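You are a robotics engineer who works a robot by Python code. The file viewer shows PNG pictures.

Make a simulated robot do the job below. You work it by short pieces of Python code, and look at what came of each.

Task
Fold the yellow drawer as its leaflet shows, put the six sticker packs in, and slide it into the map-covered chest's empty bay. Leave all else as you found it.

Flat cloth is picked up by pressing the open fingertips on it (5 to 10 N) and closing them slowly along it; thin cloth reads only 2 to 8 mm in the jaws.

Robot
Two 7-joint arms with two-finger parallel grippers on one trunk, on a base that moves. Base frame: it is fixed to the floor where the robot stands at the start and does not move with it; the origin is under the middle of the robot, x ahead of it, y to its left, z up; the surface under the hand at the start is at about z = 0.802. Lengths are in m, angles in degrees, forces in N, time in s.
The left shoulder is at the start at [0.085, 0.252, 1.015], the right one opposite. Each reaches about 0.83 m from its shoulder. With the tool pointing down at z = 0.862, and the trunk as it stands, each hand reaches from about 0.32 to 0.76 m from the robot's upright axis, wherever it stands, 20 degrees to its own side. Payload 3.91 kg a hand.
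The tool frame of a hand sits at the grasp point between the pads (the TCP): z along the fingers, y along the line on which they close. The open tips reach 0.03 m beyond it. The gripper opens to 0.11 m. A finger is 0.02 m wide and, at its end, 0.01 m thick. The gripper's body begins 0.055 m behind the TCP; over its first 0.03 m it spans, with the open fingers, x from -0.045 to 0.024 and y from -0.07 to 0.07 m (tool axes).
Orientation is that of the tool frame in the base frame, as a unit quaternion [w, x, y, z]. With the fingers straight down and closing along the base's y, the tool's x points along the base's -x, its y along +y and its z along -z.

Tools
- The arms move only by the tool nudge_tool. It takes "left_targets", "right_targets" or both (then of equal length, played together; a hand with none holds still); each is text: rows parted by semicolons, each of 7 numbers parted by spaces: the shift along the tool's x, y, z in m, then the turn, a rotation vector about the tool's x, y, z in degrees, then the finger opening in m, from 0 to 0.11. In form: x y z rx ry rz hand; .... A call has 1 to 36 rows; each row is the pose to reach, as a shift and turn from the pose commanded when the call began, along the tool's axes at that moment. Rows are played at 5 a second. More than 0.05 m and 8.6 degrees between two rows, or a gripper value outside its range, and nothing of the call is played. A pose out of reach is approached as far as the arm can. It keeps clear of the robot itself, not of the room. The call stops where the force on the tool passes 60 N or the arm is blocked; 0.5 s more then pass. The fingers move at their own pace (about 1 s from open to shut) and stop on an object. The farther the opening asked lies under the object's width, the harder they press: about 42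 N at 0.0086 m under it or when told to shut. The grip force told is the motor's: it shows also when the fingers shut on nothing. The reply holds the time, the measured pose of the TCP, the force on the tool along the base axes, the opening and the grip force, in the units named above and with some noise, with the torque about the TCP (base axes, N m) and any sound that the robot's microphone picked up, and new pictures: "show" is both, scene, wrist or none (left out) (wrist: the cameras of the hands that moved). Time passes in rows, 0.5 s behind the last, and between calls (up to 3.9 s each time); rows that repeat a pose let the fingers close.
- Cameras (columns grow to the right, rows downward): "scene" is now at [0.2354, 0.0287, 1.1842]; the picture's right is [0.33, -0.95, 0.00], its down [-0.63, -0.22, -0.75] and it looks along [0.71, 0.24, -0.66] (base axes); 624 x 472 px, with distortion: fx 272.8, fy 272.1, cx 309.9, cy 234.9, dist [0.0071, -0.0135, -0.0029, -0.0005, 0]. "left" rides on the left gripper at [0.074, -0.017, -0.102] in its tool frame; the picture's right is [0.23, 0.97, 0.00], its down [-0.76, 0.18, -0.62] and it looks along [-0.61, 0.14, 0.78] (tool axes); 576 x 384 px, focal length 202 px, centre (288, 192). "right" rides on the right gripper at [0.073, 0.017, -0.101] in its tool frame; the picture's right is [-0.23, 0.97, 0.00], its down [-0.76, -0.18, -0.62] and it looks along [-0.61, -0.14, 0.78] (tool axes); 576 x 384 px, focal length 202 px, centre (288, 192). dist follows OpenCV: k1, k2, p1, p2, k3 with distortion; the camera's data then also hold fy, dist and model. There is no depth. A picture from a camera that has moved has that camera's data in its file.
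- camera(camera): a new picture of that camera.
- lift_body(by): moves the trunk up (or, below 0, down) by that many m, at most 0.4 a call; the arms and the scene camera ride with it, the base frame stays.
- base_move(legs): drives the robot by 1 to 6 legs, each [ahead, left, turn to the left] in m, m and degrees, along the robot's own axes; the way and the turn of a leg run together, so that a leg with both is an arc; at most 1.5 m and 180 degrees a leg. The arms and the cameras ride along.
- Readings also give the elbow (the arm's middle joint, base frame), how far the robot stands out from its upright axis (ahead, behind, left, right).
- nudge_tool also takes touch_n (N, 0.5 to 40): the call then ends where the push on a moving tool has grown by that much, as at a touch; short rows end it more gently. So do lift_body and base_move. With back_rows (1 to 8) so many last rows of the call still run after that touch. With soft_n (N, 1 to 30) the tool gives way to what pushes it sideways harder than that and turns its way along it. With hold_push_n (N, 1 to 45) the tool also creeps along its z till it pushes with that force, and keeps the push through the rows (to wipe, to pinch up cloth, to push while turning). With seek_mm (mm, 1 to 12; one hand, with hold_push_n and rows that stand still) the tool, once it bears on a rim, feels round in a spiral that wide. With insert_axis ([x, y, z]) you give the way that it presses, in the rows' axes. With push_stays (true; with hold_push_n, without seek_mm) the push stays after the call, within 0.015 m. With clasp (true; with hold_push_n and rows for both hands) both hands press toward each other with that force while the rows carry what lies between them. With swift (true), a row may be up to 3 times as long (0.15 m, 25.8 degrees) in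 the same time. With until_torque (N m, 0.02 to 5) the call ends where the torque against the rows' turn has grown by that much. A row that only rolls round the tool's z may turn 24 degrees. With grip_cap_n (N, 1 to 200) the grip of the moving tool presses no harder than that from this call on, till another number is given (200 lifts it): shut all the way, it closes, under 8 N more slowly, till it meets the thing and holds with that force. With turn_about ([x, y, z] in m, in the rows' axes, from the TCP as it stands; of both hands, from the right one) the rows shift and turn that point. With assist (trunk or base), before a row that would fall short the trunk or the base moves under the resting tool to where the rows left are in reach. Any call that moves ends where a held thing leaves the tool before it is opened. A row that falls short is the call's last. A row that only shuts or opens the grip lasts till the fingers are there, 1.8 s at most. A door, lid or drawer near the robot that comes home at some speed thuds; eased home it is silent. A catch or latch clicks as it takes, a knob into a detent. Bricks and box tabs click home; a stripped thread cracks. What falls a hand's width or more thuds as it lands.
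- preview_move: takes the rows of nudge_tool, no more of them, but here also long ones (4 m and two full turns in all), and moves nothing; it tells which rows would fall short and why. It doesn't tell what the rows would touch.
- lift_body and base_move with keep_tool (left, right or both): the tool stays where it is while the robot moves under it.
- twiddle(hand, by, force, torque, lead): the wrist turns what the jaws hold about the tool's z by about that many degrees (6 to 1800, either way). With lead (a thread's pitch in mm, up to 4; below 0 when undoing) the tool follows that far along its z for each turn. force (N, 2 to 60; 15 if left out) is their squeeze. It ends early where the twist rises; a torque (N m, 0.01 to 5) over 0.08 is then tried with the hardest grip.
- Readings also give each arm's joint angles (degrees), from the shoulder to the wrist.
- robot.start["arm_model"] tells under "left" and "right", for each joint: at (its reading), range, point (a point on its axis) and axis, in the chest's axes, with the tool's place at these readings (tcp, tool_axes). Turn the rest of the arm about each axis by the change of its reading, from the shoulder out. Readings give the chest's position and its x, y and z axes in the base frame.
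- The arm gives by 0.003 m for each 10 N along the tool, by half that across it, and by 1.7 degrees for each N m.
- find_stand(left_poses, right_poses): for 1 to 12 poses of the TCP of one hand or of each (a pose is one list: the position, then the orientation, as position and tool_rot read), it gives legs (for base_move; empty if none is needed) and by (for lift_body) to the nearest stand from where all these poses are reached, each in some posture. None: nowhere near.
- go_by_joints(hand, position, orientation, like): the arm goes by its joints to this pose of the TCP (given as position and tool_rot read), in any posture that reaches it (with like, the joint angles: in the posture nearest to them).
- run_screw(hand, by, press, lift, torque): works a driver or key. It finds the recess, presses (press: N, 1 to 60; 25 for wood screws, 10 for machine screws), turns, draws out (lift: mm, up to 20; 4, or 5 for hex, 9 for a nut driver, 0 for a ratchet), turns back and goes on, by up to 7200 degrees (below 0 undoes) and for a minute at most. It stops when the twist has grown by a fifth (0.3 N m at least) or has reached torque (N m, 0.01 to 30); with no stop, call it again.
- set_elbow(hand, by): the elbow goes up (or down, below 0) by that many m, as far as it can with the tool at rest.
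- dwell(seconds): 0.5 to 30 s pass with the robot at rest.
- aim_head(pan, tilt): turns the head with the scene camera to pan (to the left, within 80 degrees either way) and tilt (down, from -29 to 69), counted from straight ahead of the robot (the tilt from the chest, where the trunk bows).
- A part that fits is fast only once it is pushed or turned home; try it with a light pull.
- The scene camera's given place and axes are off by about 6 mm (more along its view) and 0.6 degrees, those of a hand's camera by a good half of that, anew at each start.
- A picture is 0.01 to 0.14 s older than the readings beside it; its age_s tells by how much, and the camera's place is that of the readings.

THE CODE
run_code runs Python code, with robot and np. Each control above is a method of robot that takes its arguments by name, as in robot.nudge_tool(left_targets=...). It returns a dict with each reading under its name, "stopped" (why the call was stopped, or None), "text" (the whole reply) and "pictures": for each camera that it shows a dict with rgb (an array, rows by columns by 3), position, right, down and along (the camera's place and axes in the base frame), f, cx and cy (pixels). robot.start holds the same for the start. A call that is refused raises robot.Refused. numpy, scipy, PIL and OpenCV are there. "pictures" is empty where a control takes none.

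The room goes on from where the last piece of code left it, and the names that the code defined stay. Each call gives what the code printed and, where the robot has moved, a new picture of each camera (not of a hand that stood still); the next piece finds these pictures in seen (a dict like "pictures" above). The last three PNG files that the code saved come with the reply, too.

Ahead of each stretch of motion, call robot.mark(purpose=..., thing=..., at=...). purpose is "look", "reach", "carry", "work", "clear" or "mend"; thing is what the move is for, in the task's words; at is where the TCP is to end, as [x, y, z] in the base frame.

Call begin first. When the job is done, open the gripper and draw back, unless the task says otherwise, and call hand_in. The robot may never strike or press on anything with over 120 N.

Request:
begin()

```text
The code runs in /workdir/runs/start0.
time: 0.0
left_position: [0.4531, 0.3182, 0.9782]
left_tool_rot: [0.001, 0.0, 1.0, -0.001]
left_contact_force: [0.0, 0.7, -0.1]
left_ft_torque: [0.0, 0.06, -0.01]
left_opening: 0.11
left_grasp_force: 0.0
left_joint angles: [125.7, 60.1, -63.0, 112.8, 102.0, -115.2, 55.5]
left_elbow: [0.2745, 0.5264, 1.0292]
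right_position: [0.4607, -0.0822, 0.9883]
right_tool_rot: [0.0, 0.0, 1.0, 0.0]
right_contact_force: [0.0, 0.0, -0.3]
right_ft_torque: [0.0, 0.03, -0.03]
right_opening: 0.1101
right_grasp_force: 0.0
right_joint angles: [127.5, 22.4, -64.4, 103.6, -80.8, 115.2, -96.2]
right_elbow: [0.4033, -0.3564, 1.0444]
trunk travel left (down, up): [-0.275, 0.239]
robot x, y, heading: [0.0004, 0.0004, -0.2]
stands out: [0.51, 0.319, 0.603, 0.423]
chest position: [0.0691, 0.0001, 1.0269]
chest axes: [[0.82, 0.0, -0.5723], [0.0, 1.0, 0.0], [0.5723, 0.0, 0.82]]
head pan, tilt: [19.0, 41.4]
at 0 s; pictures: scene, right, left
```

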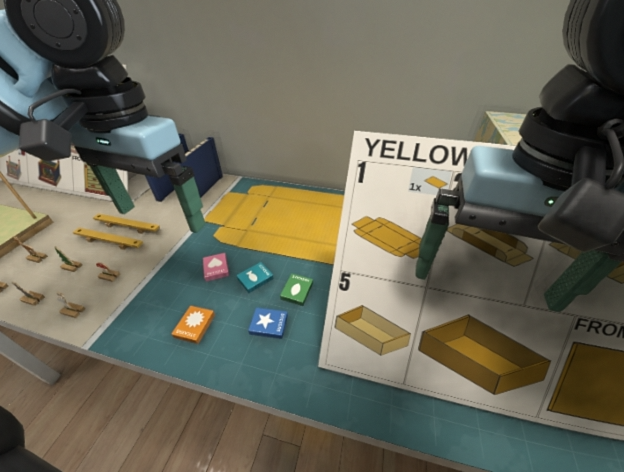

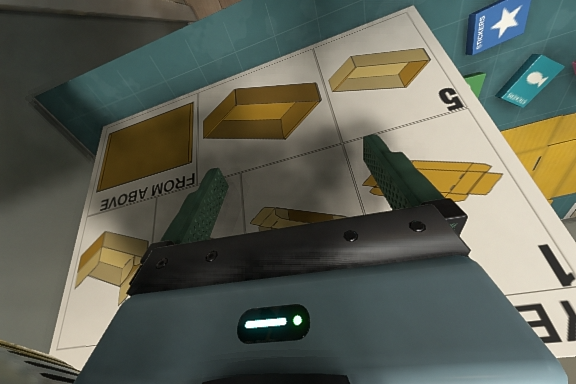

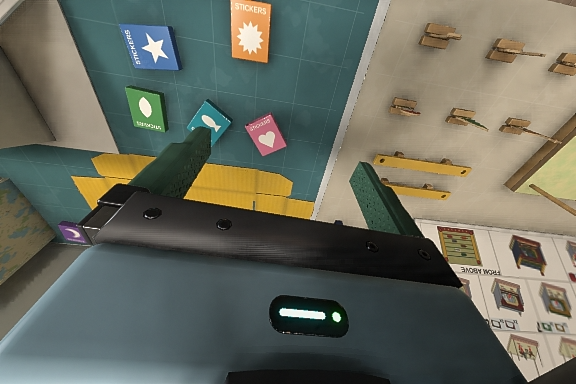

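```python
import numpy as np, cv2, json
from PIL import Image
s=robot.start
print(s.keys())
for k,v in s.items():
    if k not in('pictures',): print(k, v if k!='text' else '')
for k,p in s['pictures'].items():
    print(k,{a:(b if a!='rgb' else b.shape) for a,b in p.items()})
def save(p,name,scale=2,crop=None):
    im=p['rgb'] if isinstance(p,dict) else p
    im=np.asarray(im).astype(np.uint8)
    if crop: im=im[crop[1]:crop[3],crop[0]:crop[2]]
    im=cv2.resize(im,None,fx=scale,fy=scale,interpolation=cv2.INTER_CUBIC)
    Image.fromarray(im).save(name)
save(s['pictures']['scene'],'a.png',2.5)
save(s['pictures']['right'],'b.png',2.5)
save(s['pictures']['left'],'c.png',2.5)
```

```text
dict_keys(['stopped', 'text', 'time', 'left_position', 'left_tool_rot', 'left_contact_force', 'left_ft_torque', 'left_opening', 'left_grasp_force', 'left_joint angles', 'left_elbow', 'right_position', 'right_tool_rot', 'right_contact_force', 'right_ft_torque', 'right_opening', 'right_grasp_force', 'right_joint angles', 'right_elbow', 'trunk travel left (down, up)', 'robot x, y, heading', 'stands out', 'chest position', 'chest axes', 'head pan, tilt', 'pictures', 'arm_model'])
stopped None
text 
time 0.0
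left_position [0.4531, 0.3182, 0.9782]
left_tool_rot [0.001, 0.0, 1.0, -0.001]
left_contact_force [0.0, 0.7, -0.1]
left_ft_torque [0.0, 0.06, -0.01]
left_opening 0.11
left_grasp_force 0.0
left_joint angles [125.7, 60.1, -63.0, 112.8, 102.0, -115.2, 55.5]
left_elbow [0.2745, 0.5264, 1.0292]
right_position [0.4607, -0.0822, 0.9883]
right_tool_rot [0.0, 0.0, 1.0, 0.0]
right_contact_force [0.0, 0.0, -0.3]
right_ft_torque [0.0, 0.03, -0.03]
right_opening 0.1101
right_grasp_force 0.0
right_joint angles [127.5, 22.4, -64.4, 103.6, -80.8, 115.2, -96.2]
right_elbow [0.4033, -0.3564, 1.0444]
trunk travel left (down, up) [-0.275, 0.239]
robot x, y, heading [0.0004, 0.0004, -0.2]
stands out [0.51, 0.319, 0.603, 0.423]
chest position [0.0691, 0.0001, 1.0269]
chest axes [[0.82, 0.0, -0.5723], [0.0, 1.0, 0.0], [0.5723, 0.0, 0.82]]
head pan, tilt [19.0, 41.4]
arm_model {'left': {'at': [125.67, 60.07, -62.97, 112.81, 101.96, -115.17, 55.54], 'range': [[-66.0, 170.0], [-23.0, 147.0], [-147.0, 147.0], [2.0, 144.0], [-164.0, 164.0], [-115.0, 115.0], [-172.0, 172.0]], 'point': [[0.02, 0.182, 0.0], [0.02, 0.252, 0.0], [0.0605, 0.3385, 0.0291], [0.1658, 0.5271, 0.1214], [0.1985, 0.4726, 0.2022], [0.2354, 0.3168, 0.3364], [0.2669, 0.3167, 0.2912]], 'axis': [[0.0, -1.0, 0.0], [-0.5832, 0.0, 0.8124], [-0.4054, -0.8666, -0.291], [0.8394, -0.2268, -0.494], [-0.1766, 0.7457, -0.6424], [-0.6768, -0.5659, -0.4709], [-0.5717, 0.0011, 0.8204]], 'slides': [False, False, False, False, False, False, False], 'tcp': [0.3441, 0.3166, 0.1805], 'tool_axes': [[-0.8204, -0.0001, -0.5717], [0.0006, 1.0, -0.001], [0.5717, -0.0011, -0.8204]]}, 'right': {'at': [127.54, 22.4, -64.41, 103.57, -80.78, 115.16, -96.23], 'range': [[-66.0, 170.0], [-23.0, 147.0], [-147.0, 147.0], [2.0, 144.0], [-164.0, 164.0], [-115.0, 115.0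], [-172.0, 172.0]], 'point': [[0.02, -0.182, 0.0], [0.02, -0.252, 0.0], [0.0932, -0.29, 0.0562], [0.2643, -0.3538, 0.204], [0.2697, -0.2706, 0.2641], [0.2357, -0.0826, 0.3486], [0.2672, -0.0826, 0.3035]], 'axis': [[0.0, -1.0, 0.0], [0.6092, 0.0, -0.793], [0.7332, -0.3811, 0.5633], [-0.68, -0.3994, 0.6149], [-0.1629, 0.9, 0.4044], [-0.8146, 0.1085, -0.5698], [0.5731, -0.0005, -0.8195]], 'slides': [False, False, False, False, False, False, False], 'tcp': [0.3446, -0.0827, 0.1929], 'tool_axes': [[-0.8195, 0.0, -0.5731], [0.0003, 1.0, -0.0004], [0.5731, -0.0005, -0.8195]]}}
scene {'position': array([0.2354, 0.0287, 1.1842]), 'right': array([ 0.3256, -0.9455,  0.    ]), 'down': array([-0.6259, -0.2155, -0.7496]), 'along': array([ 0.7087,  0.244 , -0.6619]), 'f': 272.8, 'cx': 309.9, 'cy': 234.9, 'fy': 272.1, 'dist': array([ 0.0071, -0.0135, -0.0029, -0.0005,  0.    ]), 'model': 'radial', 'age_s': 0.048, 'rgb': (472, 624, 3)}
right {'position': array([ 0.3891, -0.0658,  1.0884]), 'right': array([ 2.283e-01,  9.736e-01, -9.000e-04]), 'down': array([ 0.7605, -0.1777,  0.6245]), 'along': array([ 0.6079, -0.1433, -0.781 ]), 'f': 201.7, 'cx': 288.0, 'cy': 192.0, 'age_s': 0.025, 'rgb': (384, 576, 3)}
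left {'position': array([0.3801, 0.2986, 1.0788]), 'right': array([-2.262e-01,  9.741e-01, -6.000e-04]), 'down': array([0.7628, 0.1776, 0.6218]), 'along': array([ 0.6058,  0.1402, -0.7831]), 'f': 201.7, 'cx': 288.0, 'cy': 192.0, 'age_s': 0.018, 'rgb': (384, 576, 3)}
at 0 s; pictures: a.png, b.png, c.png
```

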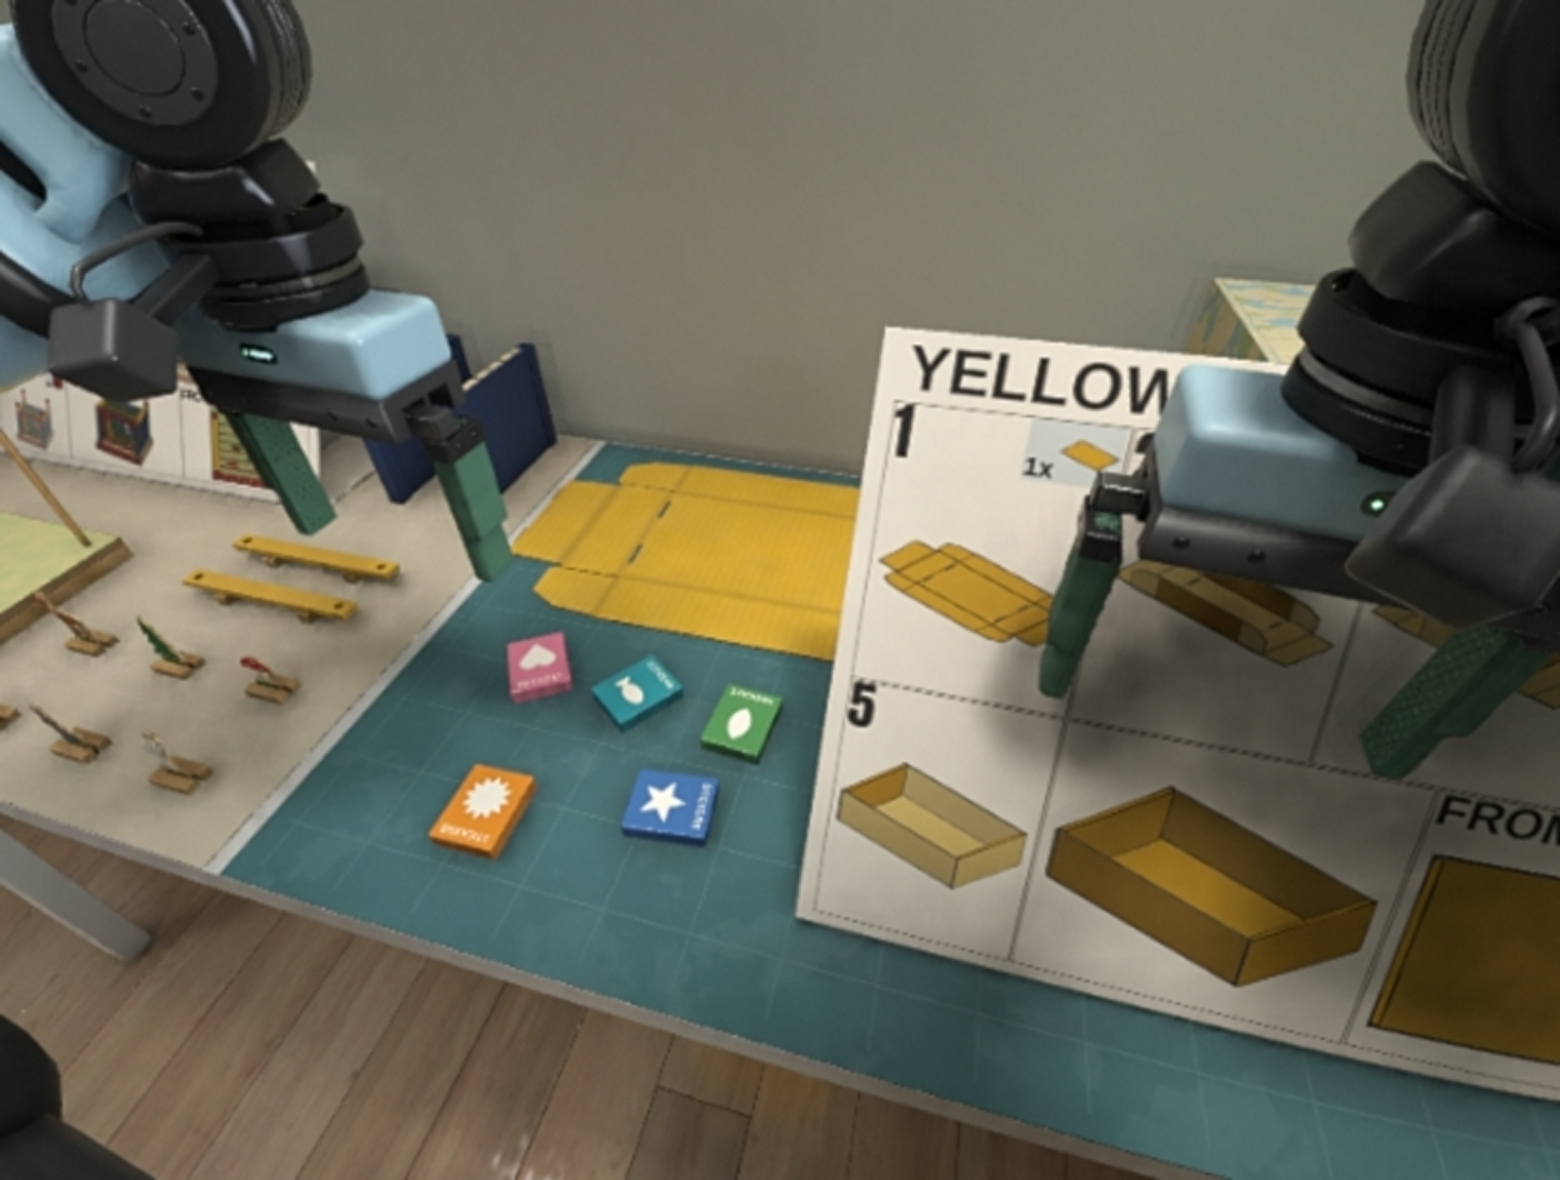

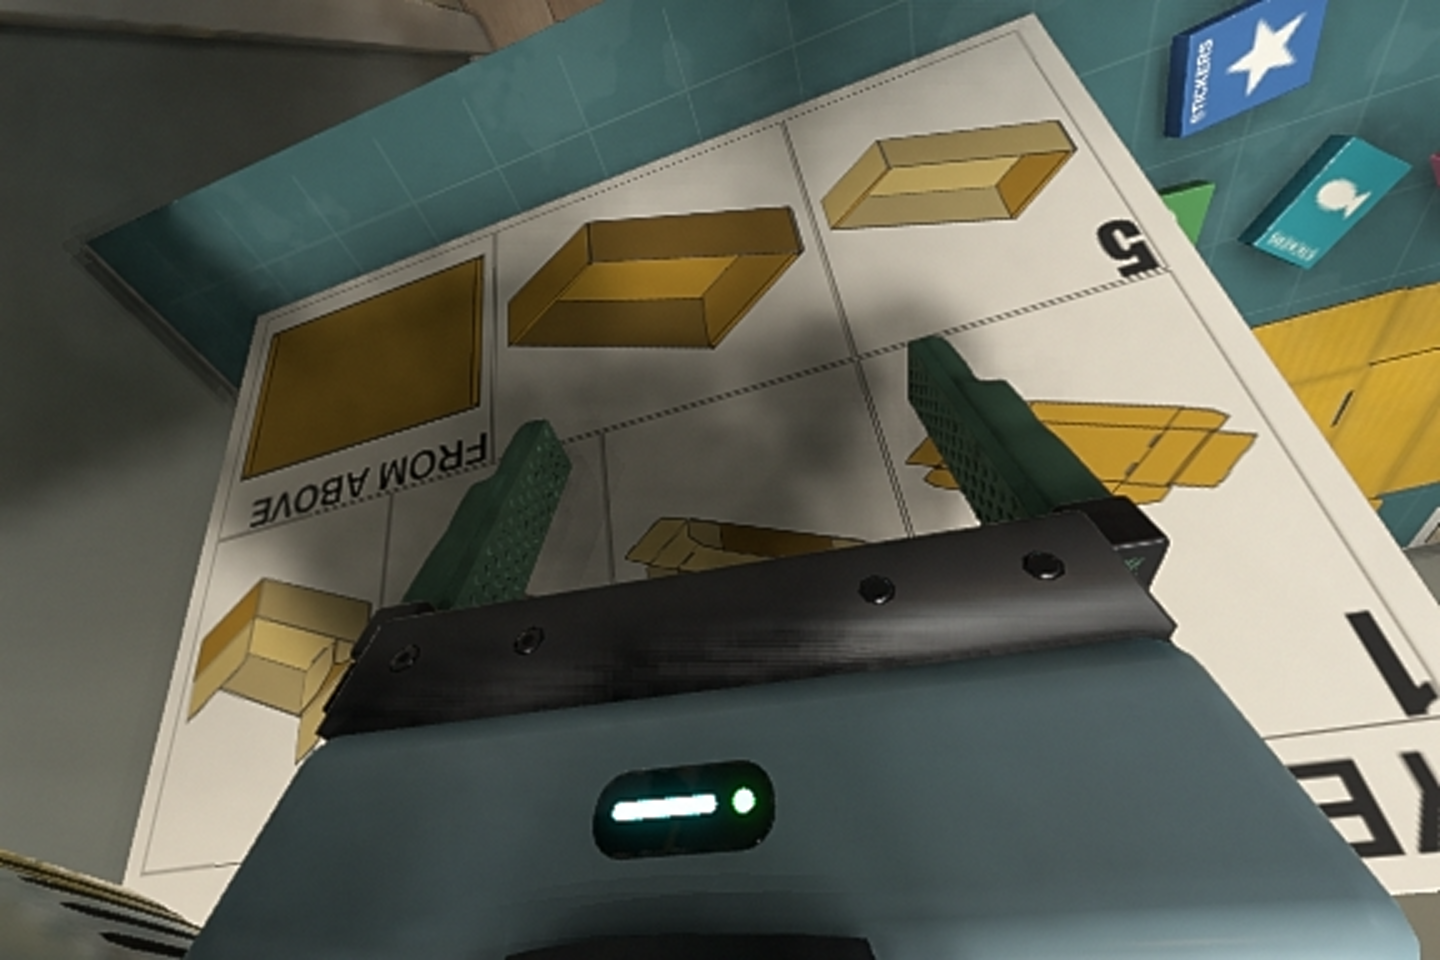

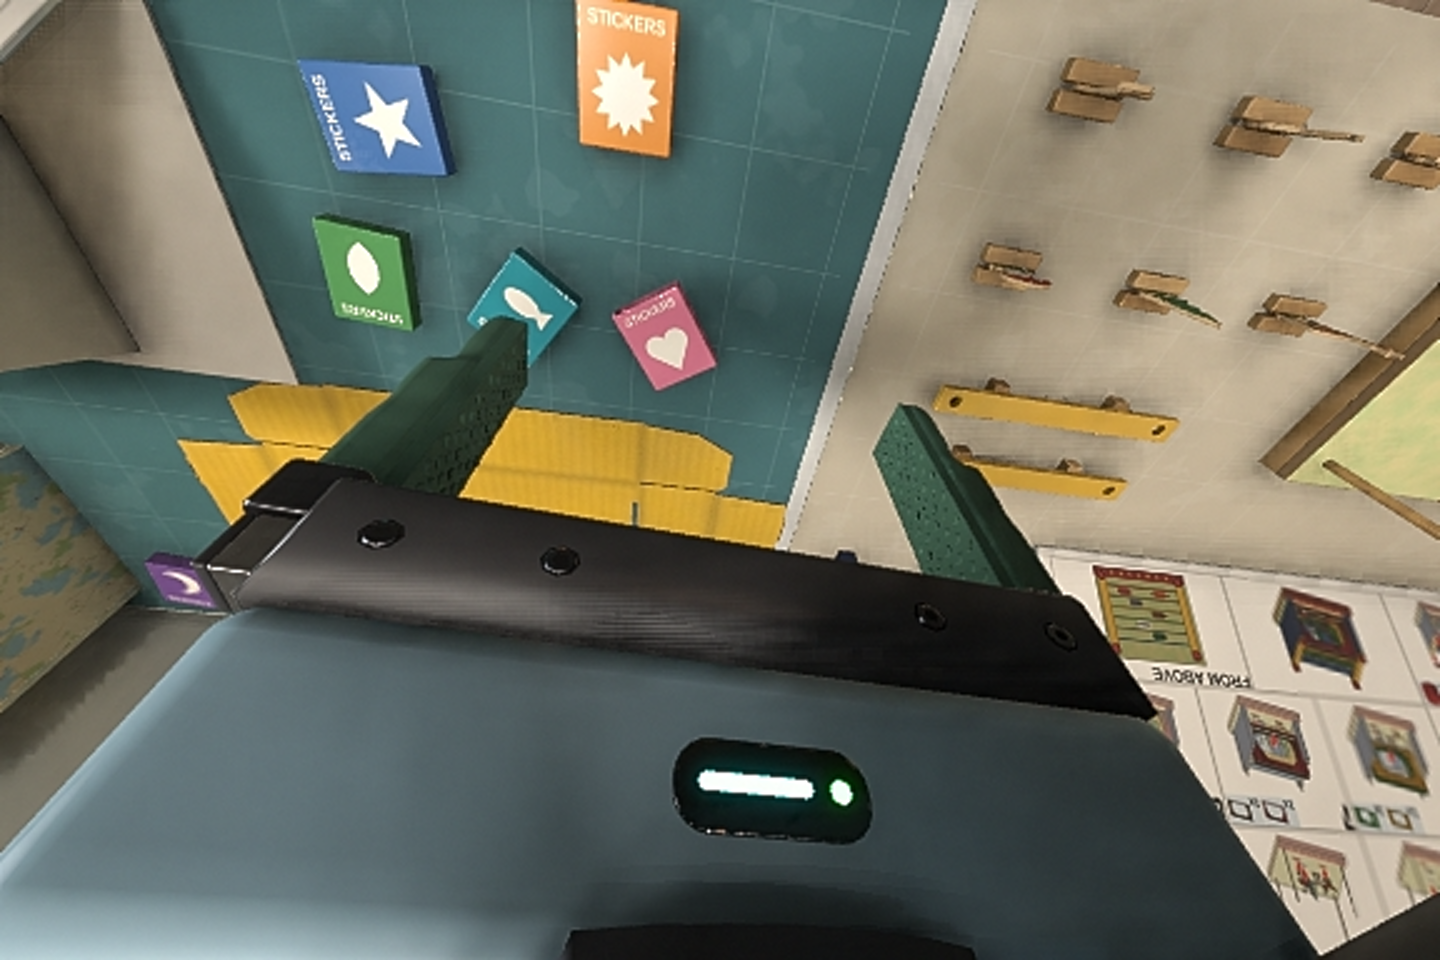

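```python
from scipy.spatial.transform import Rotation as R
def ray(p,u,v):
    if 'dist' in p and p.get('dist') is not None:
        K=np.array([[p['f'],0,p['cx']],[0,p.get('fy',p['f']),p['cy']],[0,0,1]])
        xy=cv2.undistortPoints(np.array([[[u,v]]],float),K,np.array(p['dist'],float))[0,0]
    else:
        xy=np.array([(u-p['cx'])/p['f'],(v-p['cy'])/p['f']])
    d=np.array(p['along'])+xy[0]*np.array(p['right'])+xy[1]*np.array(p['down'])
    return np.array(p['position']),d/np.linalg.norm(d)
def onz(p,u,v,z=0.802):
    o,d=ray(p,u,v); return o+d*(z-o[2])/d[2]
def proj(p,X):
    X=np.atleast_2d(np.array(X,float))-np.array(p['position'])
    c=np.stack([X@np.array(p['right']),X@np.array(p['down']),X@np.array(p['along'])],1)
    if 'dist' in p and p.get('dist') is not None:
        K=np.array([[p['f'],0,p['cx']],[0,p.get('fy',p['f']),p['cy']],[0,0,1]])
        uv,_=cv2.projectPoints(c,np.zeros(3),np.zeros(3),K,np.array(p['dist'],float)); return uv[:,0]
    return np.stack([p['cx']+p['f']*c[:,0]/c[:,2],p['cy']+p['f']*c[:,1]/c[:,2]],1)
def tri(obs):
    A=np.zeros((3,3));b=np.zeros(3)
    for p,u,v in obs:
        o,d=ray(p,u,v);M=np.eye(3)-np.outer(d,d);A+=M;b+=M@o
    X=np.linalg.solve(A,b)
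    res=[np.linalg.norm(np.cross(X-ray(p,u,v)[0],ray(p,u,v)[1])) for p,u,v in obs]
    return X,np.round(res,4)
np.set_printoptions(precision=4,suppress=True,linewidth=160)
P0=s['pictures']
robot.mark(purpose="look",thing="leaflet and map-covered chest",at=[0.4607,-0.0822,0.9883])
r=robot.aim_head(pan=-15,tilt=35)
P1=r['pictures']['scene']
save(P1,'a.png',2.5)
print(r['text'])
```

```text
time: 1.4
left_position: [0.4531, 0.3182, 0.9782]
left_tool_rot: [0.001, 0.0, 1.0, -0.001]
left_contact_force: [0.4, 0.0, 0.6]
left_ft_torque: [-0.01, 0.01, 0.01]
left_opening: 0.11
left_grasp_force: 0.1
left_joint angles: [125.7, 60.1, -63.0, 112.8, 102.0, -115.2, 55.5]
left_elbow: [0.2745, 0.5264, 1.0292]
right_position: [0.4607, -0.0821, 0.9883]
right_tool_rot: [0.0, 0.0, 1.0, 0.0]
right_contact_force: [0.0, 0.9, 0.2]
right_ft_torque: [0.03, 0.04, -0.03]
right_opening: 0.1101
right_grasp_force: 0.0
right_joint angles: [127.5, 22.4, -64.4, 103.6, -80.8, 115.2, -96.2]
right_elbow: [0.4033, -0.3564, 1.0444]
trunk travel left (down, up): [-0.275, 0.239]
robot x, y, heading: [0.0004, 0.0004, -0.2]
stands out: [0.51, 0.319, 0.603, 0.423]
chest position: [0.0691, 0.0001, 1.0269]
chest axes: [[0.82, 0.0, -0.5723], [0.0, 1.0, 0.0], [0.5723, 0.0, 0.82]]
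head pan, tilt: [-15.1, 35.0]
at 1 s; pictures: scene, a.png
```

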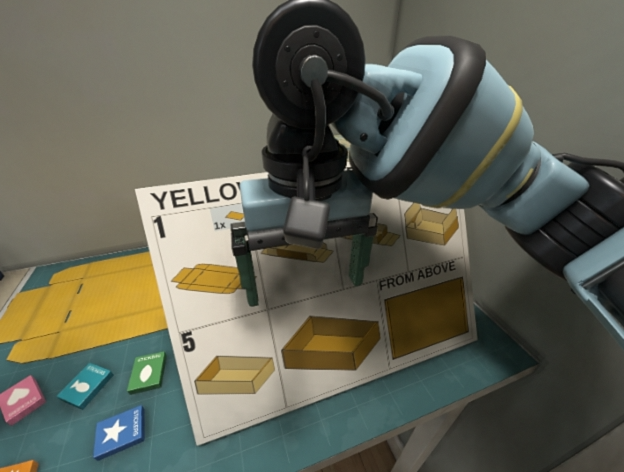

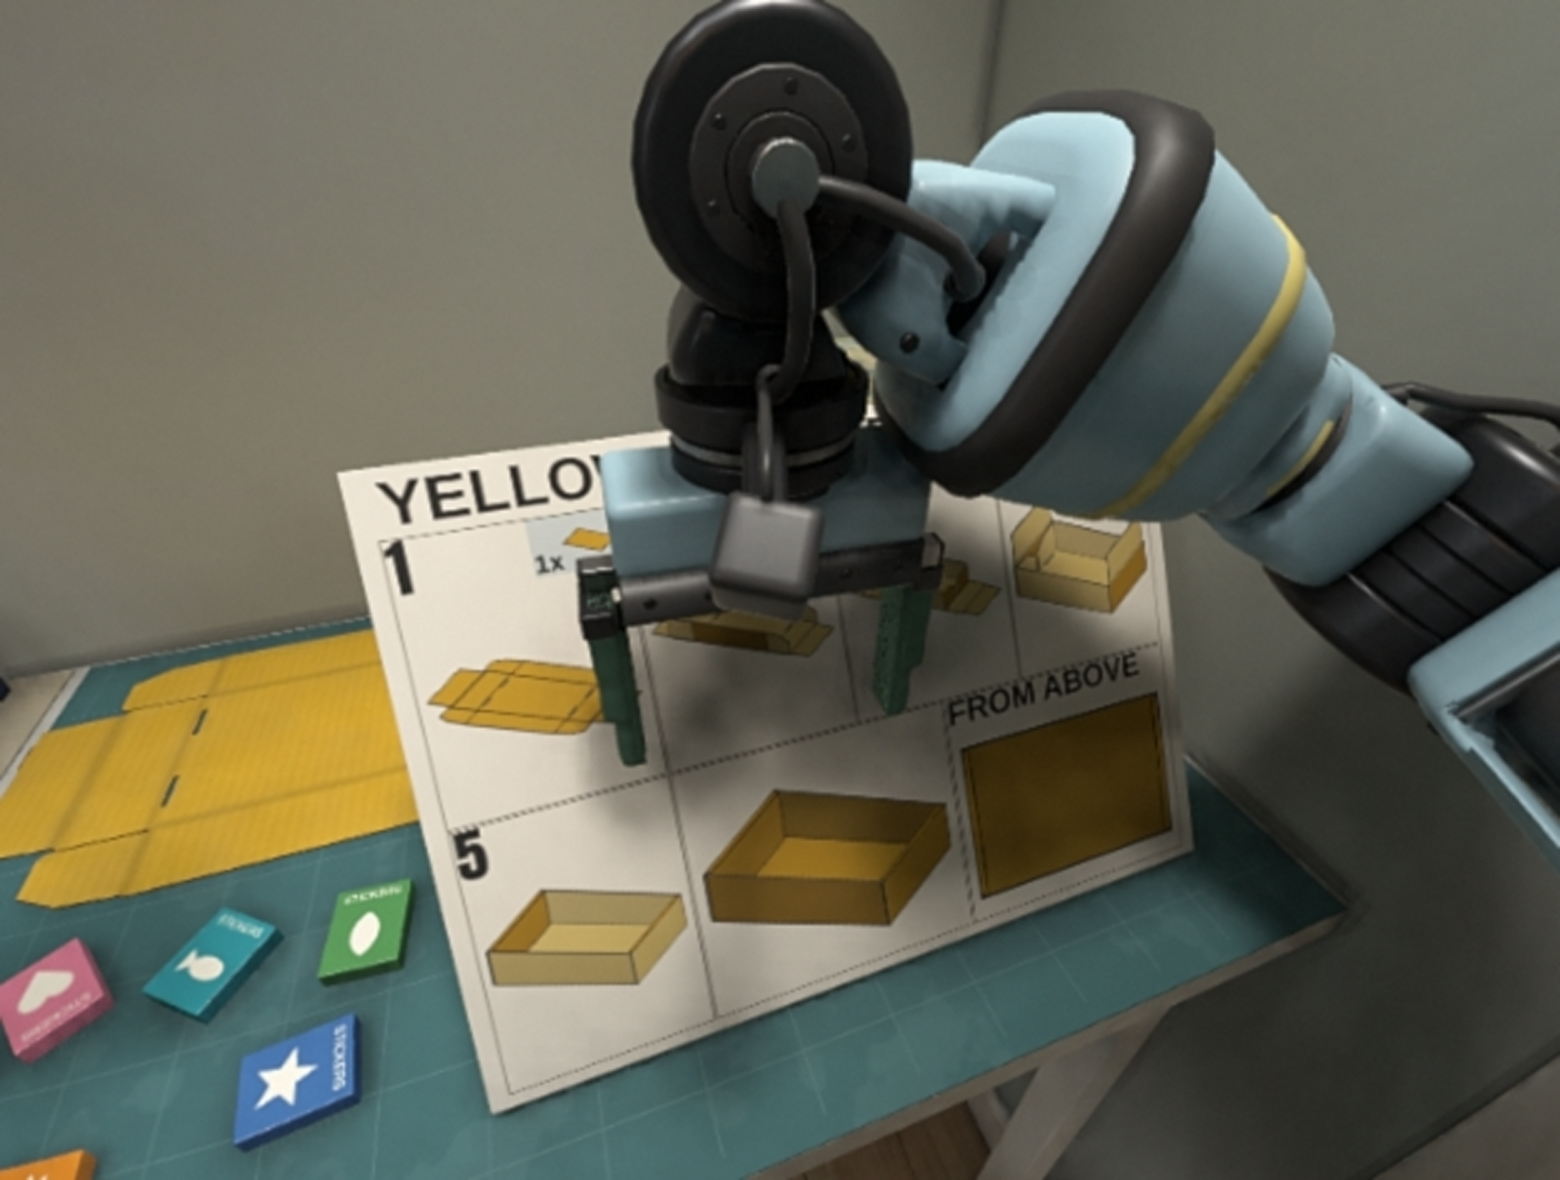

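```python
S0=P0['scene'];L0=P0['left'];R0=P0['right']
k=2.5
def px(u,v,k=2.5,crop=(0,0)): return ((u+0.5)/k-0.5+crop[0],(v+0.5)/k-0.5+crop[1])
print('leaf BL',tri([(S0,*px(797,917)),(P1,*px(495,1113)),(R0,*px(1034,13))]))
print('leaf TL',tri([(S0,*px(886,327)),(P1,*px(338,472))]))
print('leaf BR',tri([(P1,*px(1193,850)),(R0,*px(258,316))]), onz(P1,*px(1193,850)))
for n,(u,v) in dict(blank_a=(513,550),blank_b=(567,483),ear=(535,588),ear2=(620,470),near=(833,659),far=(858,488),tape_far=(605,442),tape_near=(218,872),edge=(1230,1178),tabfar=(858,475),slot1=(665,510),slot2=(636,553)).items():
    print(n,onz(S0,*px(u,v)))
print('corner',onz(P1,*px(1345,910)),onz(P1,*px(1190,755)))
for n,(u,v) in dict(ear=(230,395),end=(178,440),purple=(180,585),chest1=(135,595),chest2=(22,447),leafback=(300,383),ear2=(730,455),end2=(785,505)).items():
    print(n,onz(L0,*px(u,v)))
print('orange',tri([(S0,*px(485,797)),(L0,*px(625,95))]))
print('star',tri([(S0,*px(662,802)),(L0,*px(388,120)),(P1,*px(288,1077)),(R0,*px(1272,50))]))
print('chest top corner', ray(S0,*px(1214,279)))
```

```text
leaf BL (array([0.3982, 0.0741, 0.7859]), array([0.0032, 0.0036, 0.001 ]))
leaf TL (array([0.53  , 0.0799, 1.0743]), array([0.0007, 0.0007]))
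leaf BR (array([ 0.4363, -0.3742,  0.778 ]), array([0.0002, 0.0002])) [ 0.4249 -0.3538  0.802 ]
blank_a [0.6163 0.4102 0.802 ]
blank_b [0.7287 0.4241 0.802 ]
ear [0.5781 0.3617 0.802 ]
ear2 [0.7688 0.3852 0.802 ]
near [0.5817 0.1019 0.802 ]
far [0.8171 0.1404 0.802 ]
tape_far [0.8155 0.4294 0.802 ]
tape_near [0.3045 0.3919 0.802 ]
edge [ 0.3434 -0.1411  0.802 ]
tabfar [0.841  0.1463 0.802 ]
slot1 [0.7181 0.3084 0.802 ]
slot2 [0.6487 0.3035 0.802 ]
corner [ 0.3656 -0.412   0.802 ] [ 0.4923 -0.4108  0.802 ]
ear [0.5971 0.0375 0.802 ]
end [ 0.6419 -0.0081  0.802 ]
purple [ 0.806  -0.0687  0.802 ]
chest1 [ 0.8294 -0.1118  0.802 ]
chest2 [ 0.6718 -0.1118  0.802 ]
leafback [0.5783 0.0819 0.802 ]
ear2 [0.5712 0.3492 0.802 ]
end2 [0.6056 0.3989 0.802 ]
orange (array([0.3909, 0.263 , 0.8222]), array([0.0028, 0.0028]))
star (array([0.4279, 0.1647, 0.8123]), array([0.0038, 0.0035, 0.0041, 0.0066]))
chest top corner (array([0.2354, 0.0287, 1.1842]), array([ 0.9443, -0.2093, -0.2541]))
at 1 s; pictures: none, as the robot has not moved
```

```python
robot.mark(purpose="look",thing="leaflet and map-covered chest",at=[0.4607,-0.0822,1.19])
r=robot.lift_body(by=0.2)
print(r['text'])
P2=robot.camera(camera='scene')['pictures']['scene']
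print({a:b for a,b in P2.items() if a!='rgb'})
save(P2,'a.png',2.5)
```

```text
time: 4.4
left_position: [0.4542, 0.3173, 1.1768]
left_tool_rot: [-0.002, 0.0, 1.0, 0.0]
left_contact_force: [0.6, -0.5, 0.3]
left_ft_torque: [0.01, -0.06, 0.0]
left_opening: 0.11
left_grasp_force: 0.1
left_joint angles: [106.9, 54.3, -64.6, 102.1, 96.2, -115.1, 49.3]
left_elbow: [0.2513, 0.5043, 1.2343]
right_position: [0.4626, -0.0837, 1.1858]
right_tool_rot: [0.0, 0.0, 1.0, 0.0]
right_contact_force: [0.7, -0.1, 0.7]
right_ft_torque: [-0.01, -0.03, -0.01]
right_opening: 0.1101
right_grasp_force: 0.0
right_joint angles: [110.6, 20.8, -68.1, 92.7, -84.7, 113.2, -106.3]
right_elbow: [0.3556, -0.346, 1.2541]
trunk travel left (down, up): [-0.475, 0.039]
robot x, y, heading: [0.0005, 0.0004, -0.2]
stands out: [0.508, 0.28, 0.584, 0.418]
chest position: [0.0161, 0.0004, 1.2262]
chest axes: [[0.9587, 0.0, -0.2844], [0.0, 1.0, 0.0], [0.2844, 0.0, 0.9587]]
head pan, tilt: [-15.1, 35.0]
{'position': array([ 0.1528, -0.0242,  1.4137]), 'right': array([-0.2603, -0.9655,  0.0001]), 'down': array([-0.554 ,  0.1493, -0.819 ]), 'along': array([ 0.7908, -0.2133, -0.5737]), 'f': 272.8, 'cx': 309.9, 'cy': 234.9, 'fy': 272.1, 'dist': array([ 0.0071, -0.0135, -0.0029, -0.0005,  0.    ]), 'model': 'radial', 'age_s': 0.044}
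at 4 s; pictures: scene, right, left, a.png
```

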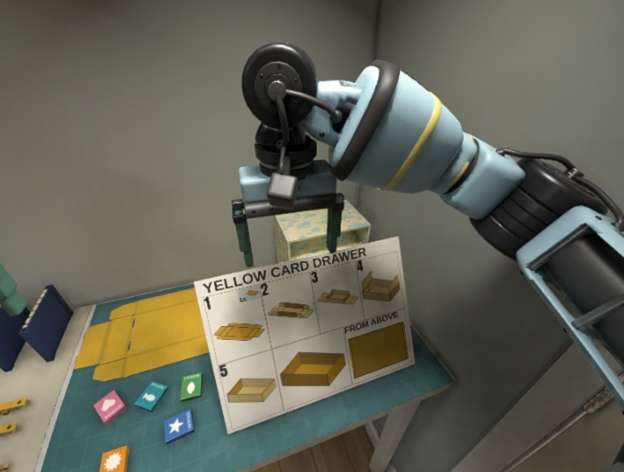

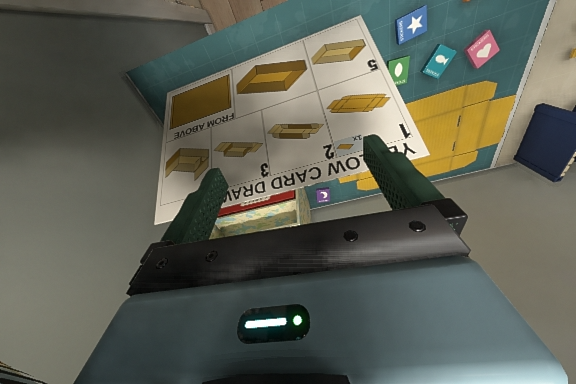

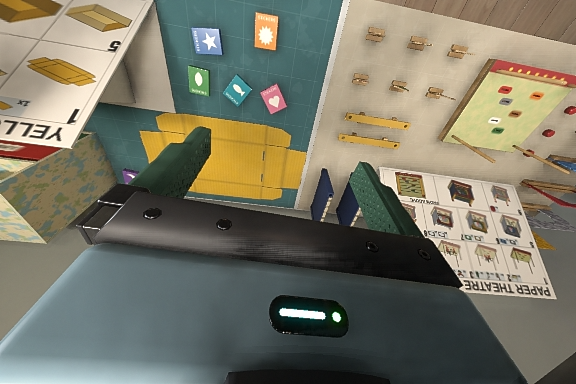

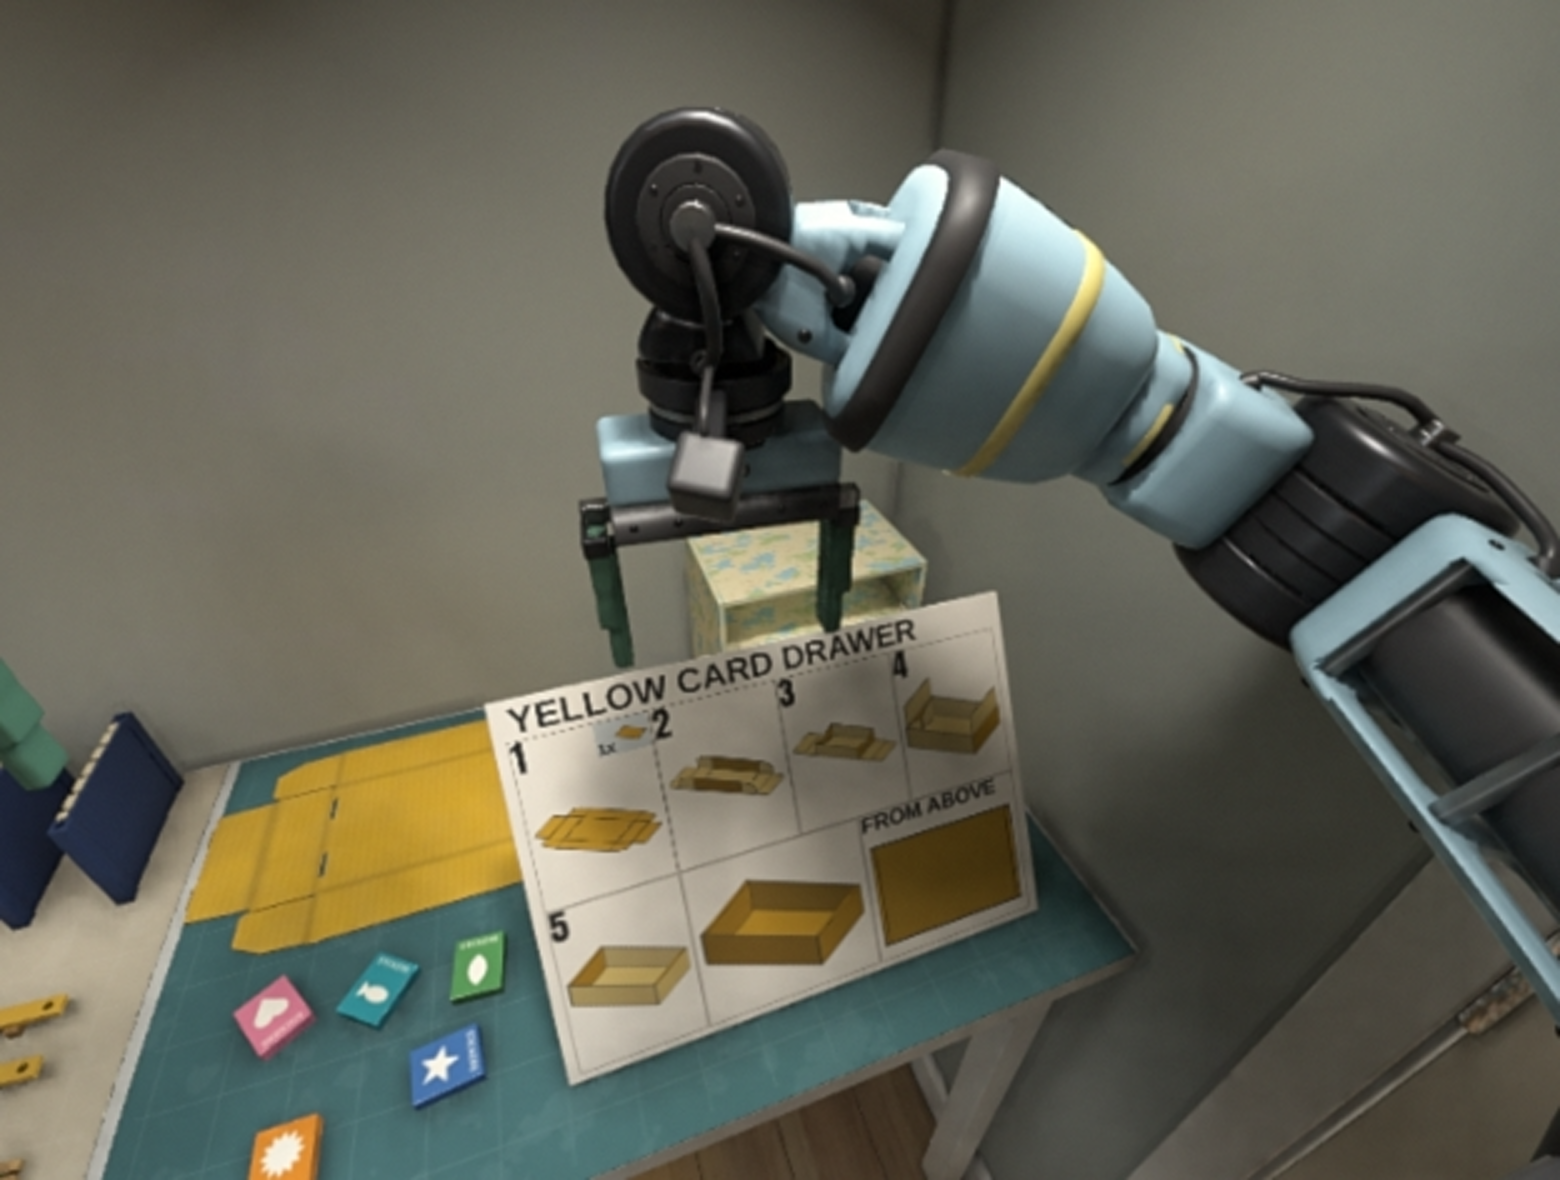

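```python
def avg(cam,n=6):
    ps=[robot.camera(camera=cam)['pictures'][cam] for i in range(n)]
    p=dict(ps[-1]); p['rgb']=np.mean([q['rgb'].astype(float) for q in ps],0).round().astype(np.uint8); return p
P2=avg('scene');R2=avg('right');L2=avg('left')
save(P2,'a.png',7,(190,200,420,400))
im=R2['rgb'][::-1,::-1]
save(im,'b.png',6,(130,130,430,330))
save(L2,'c.png',4.5,(0,0,340,260))
```

```text
at 4 s; pictures: a.png, b.png, c.png
```

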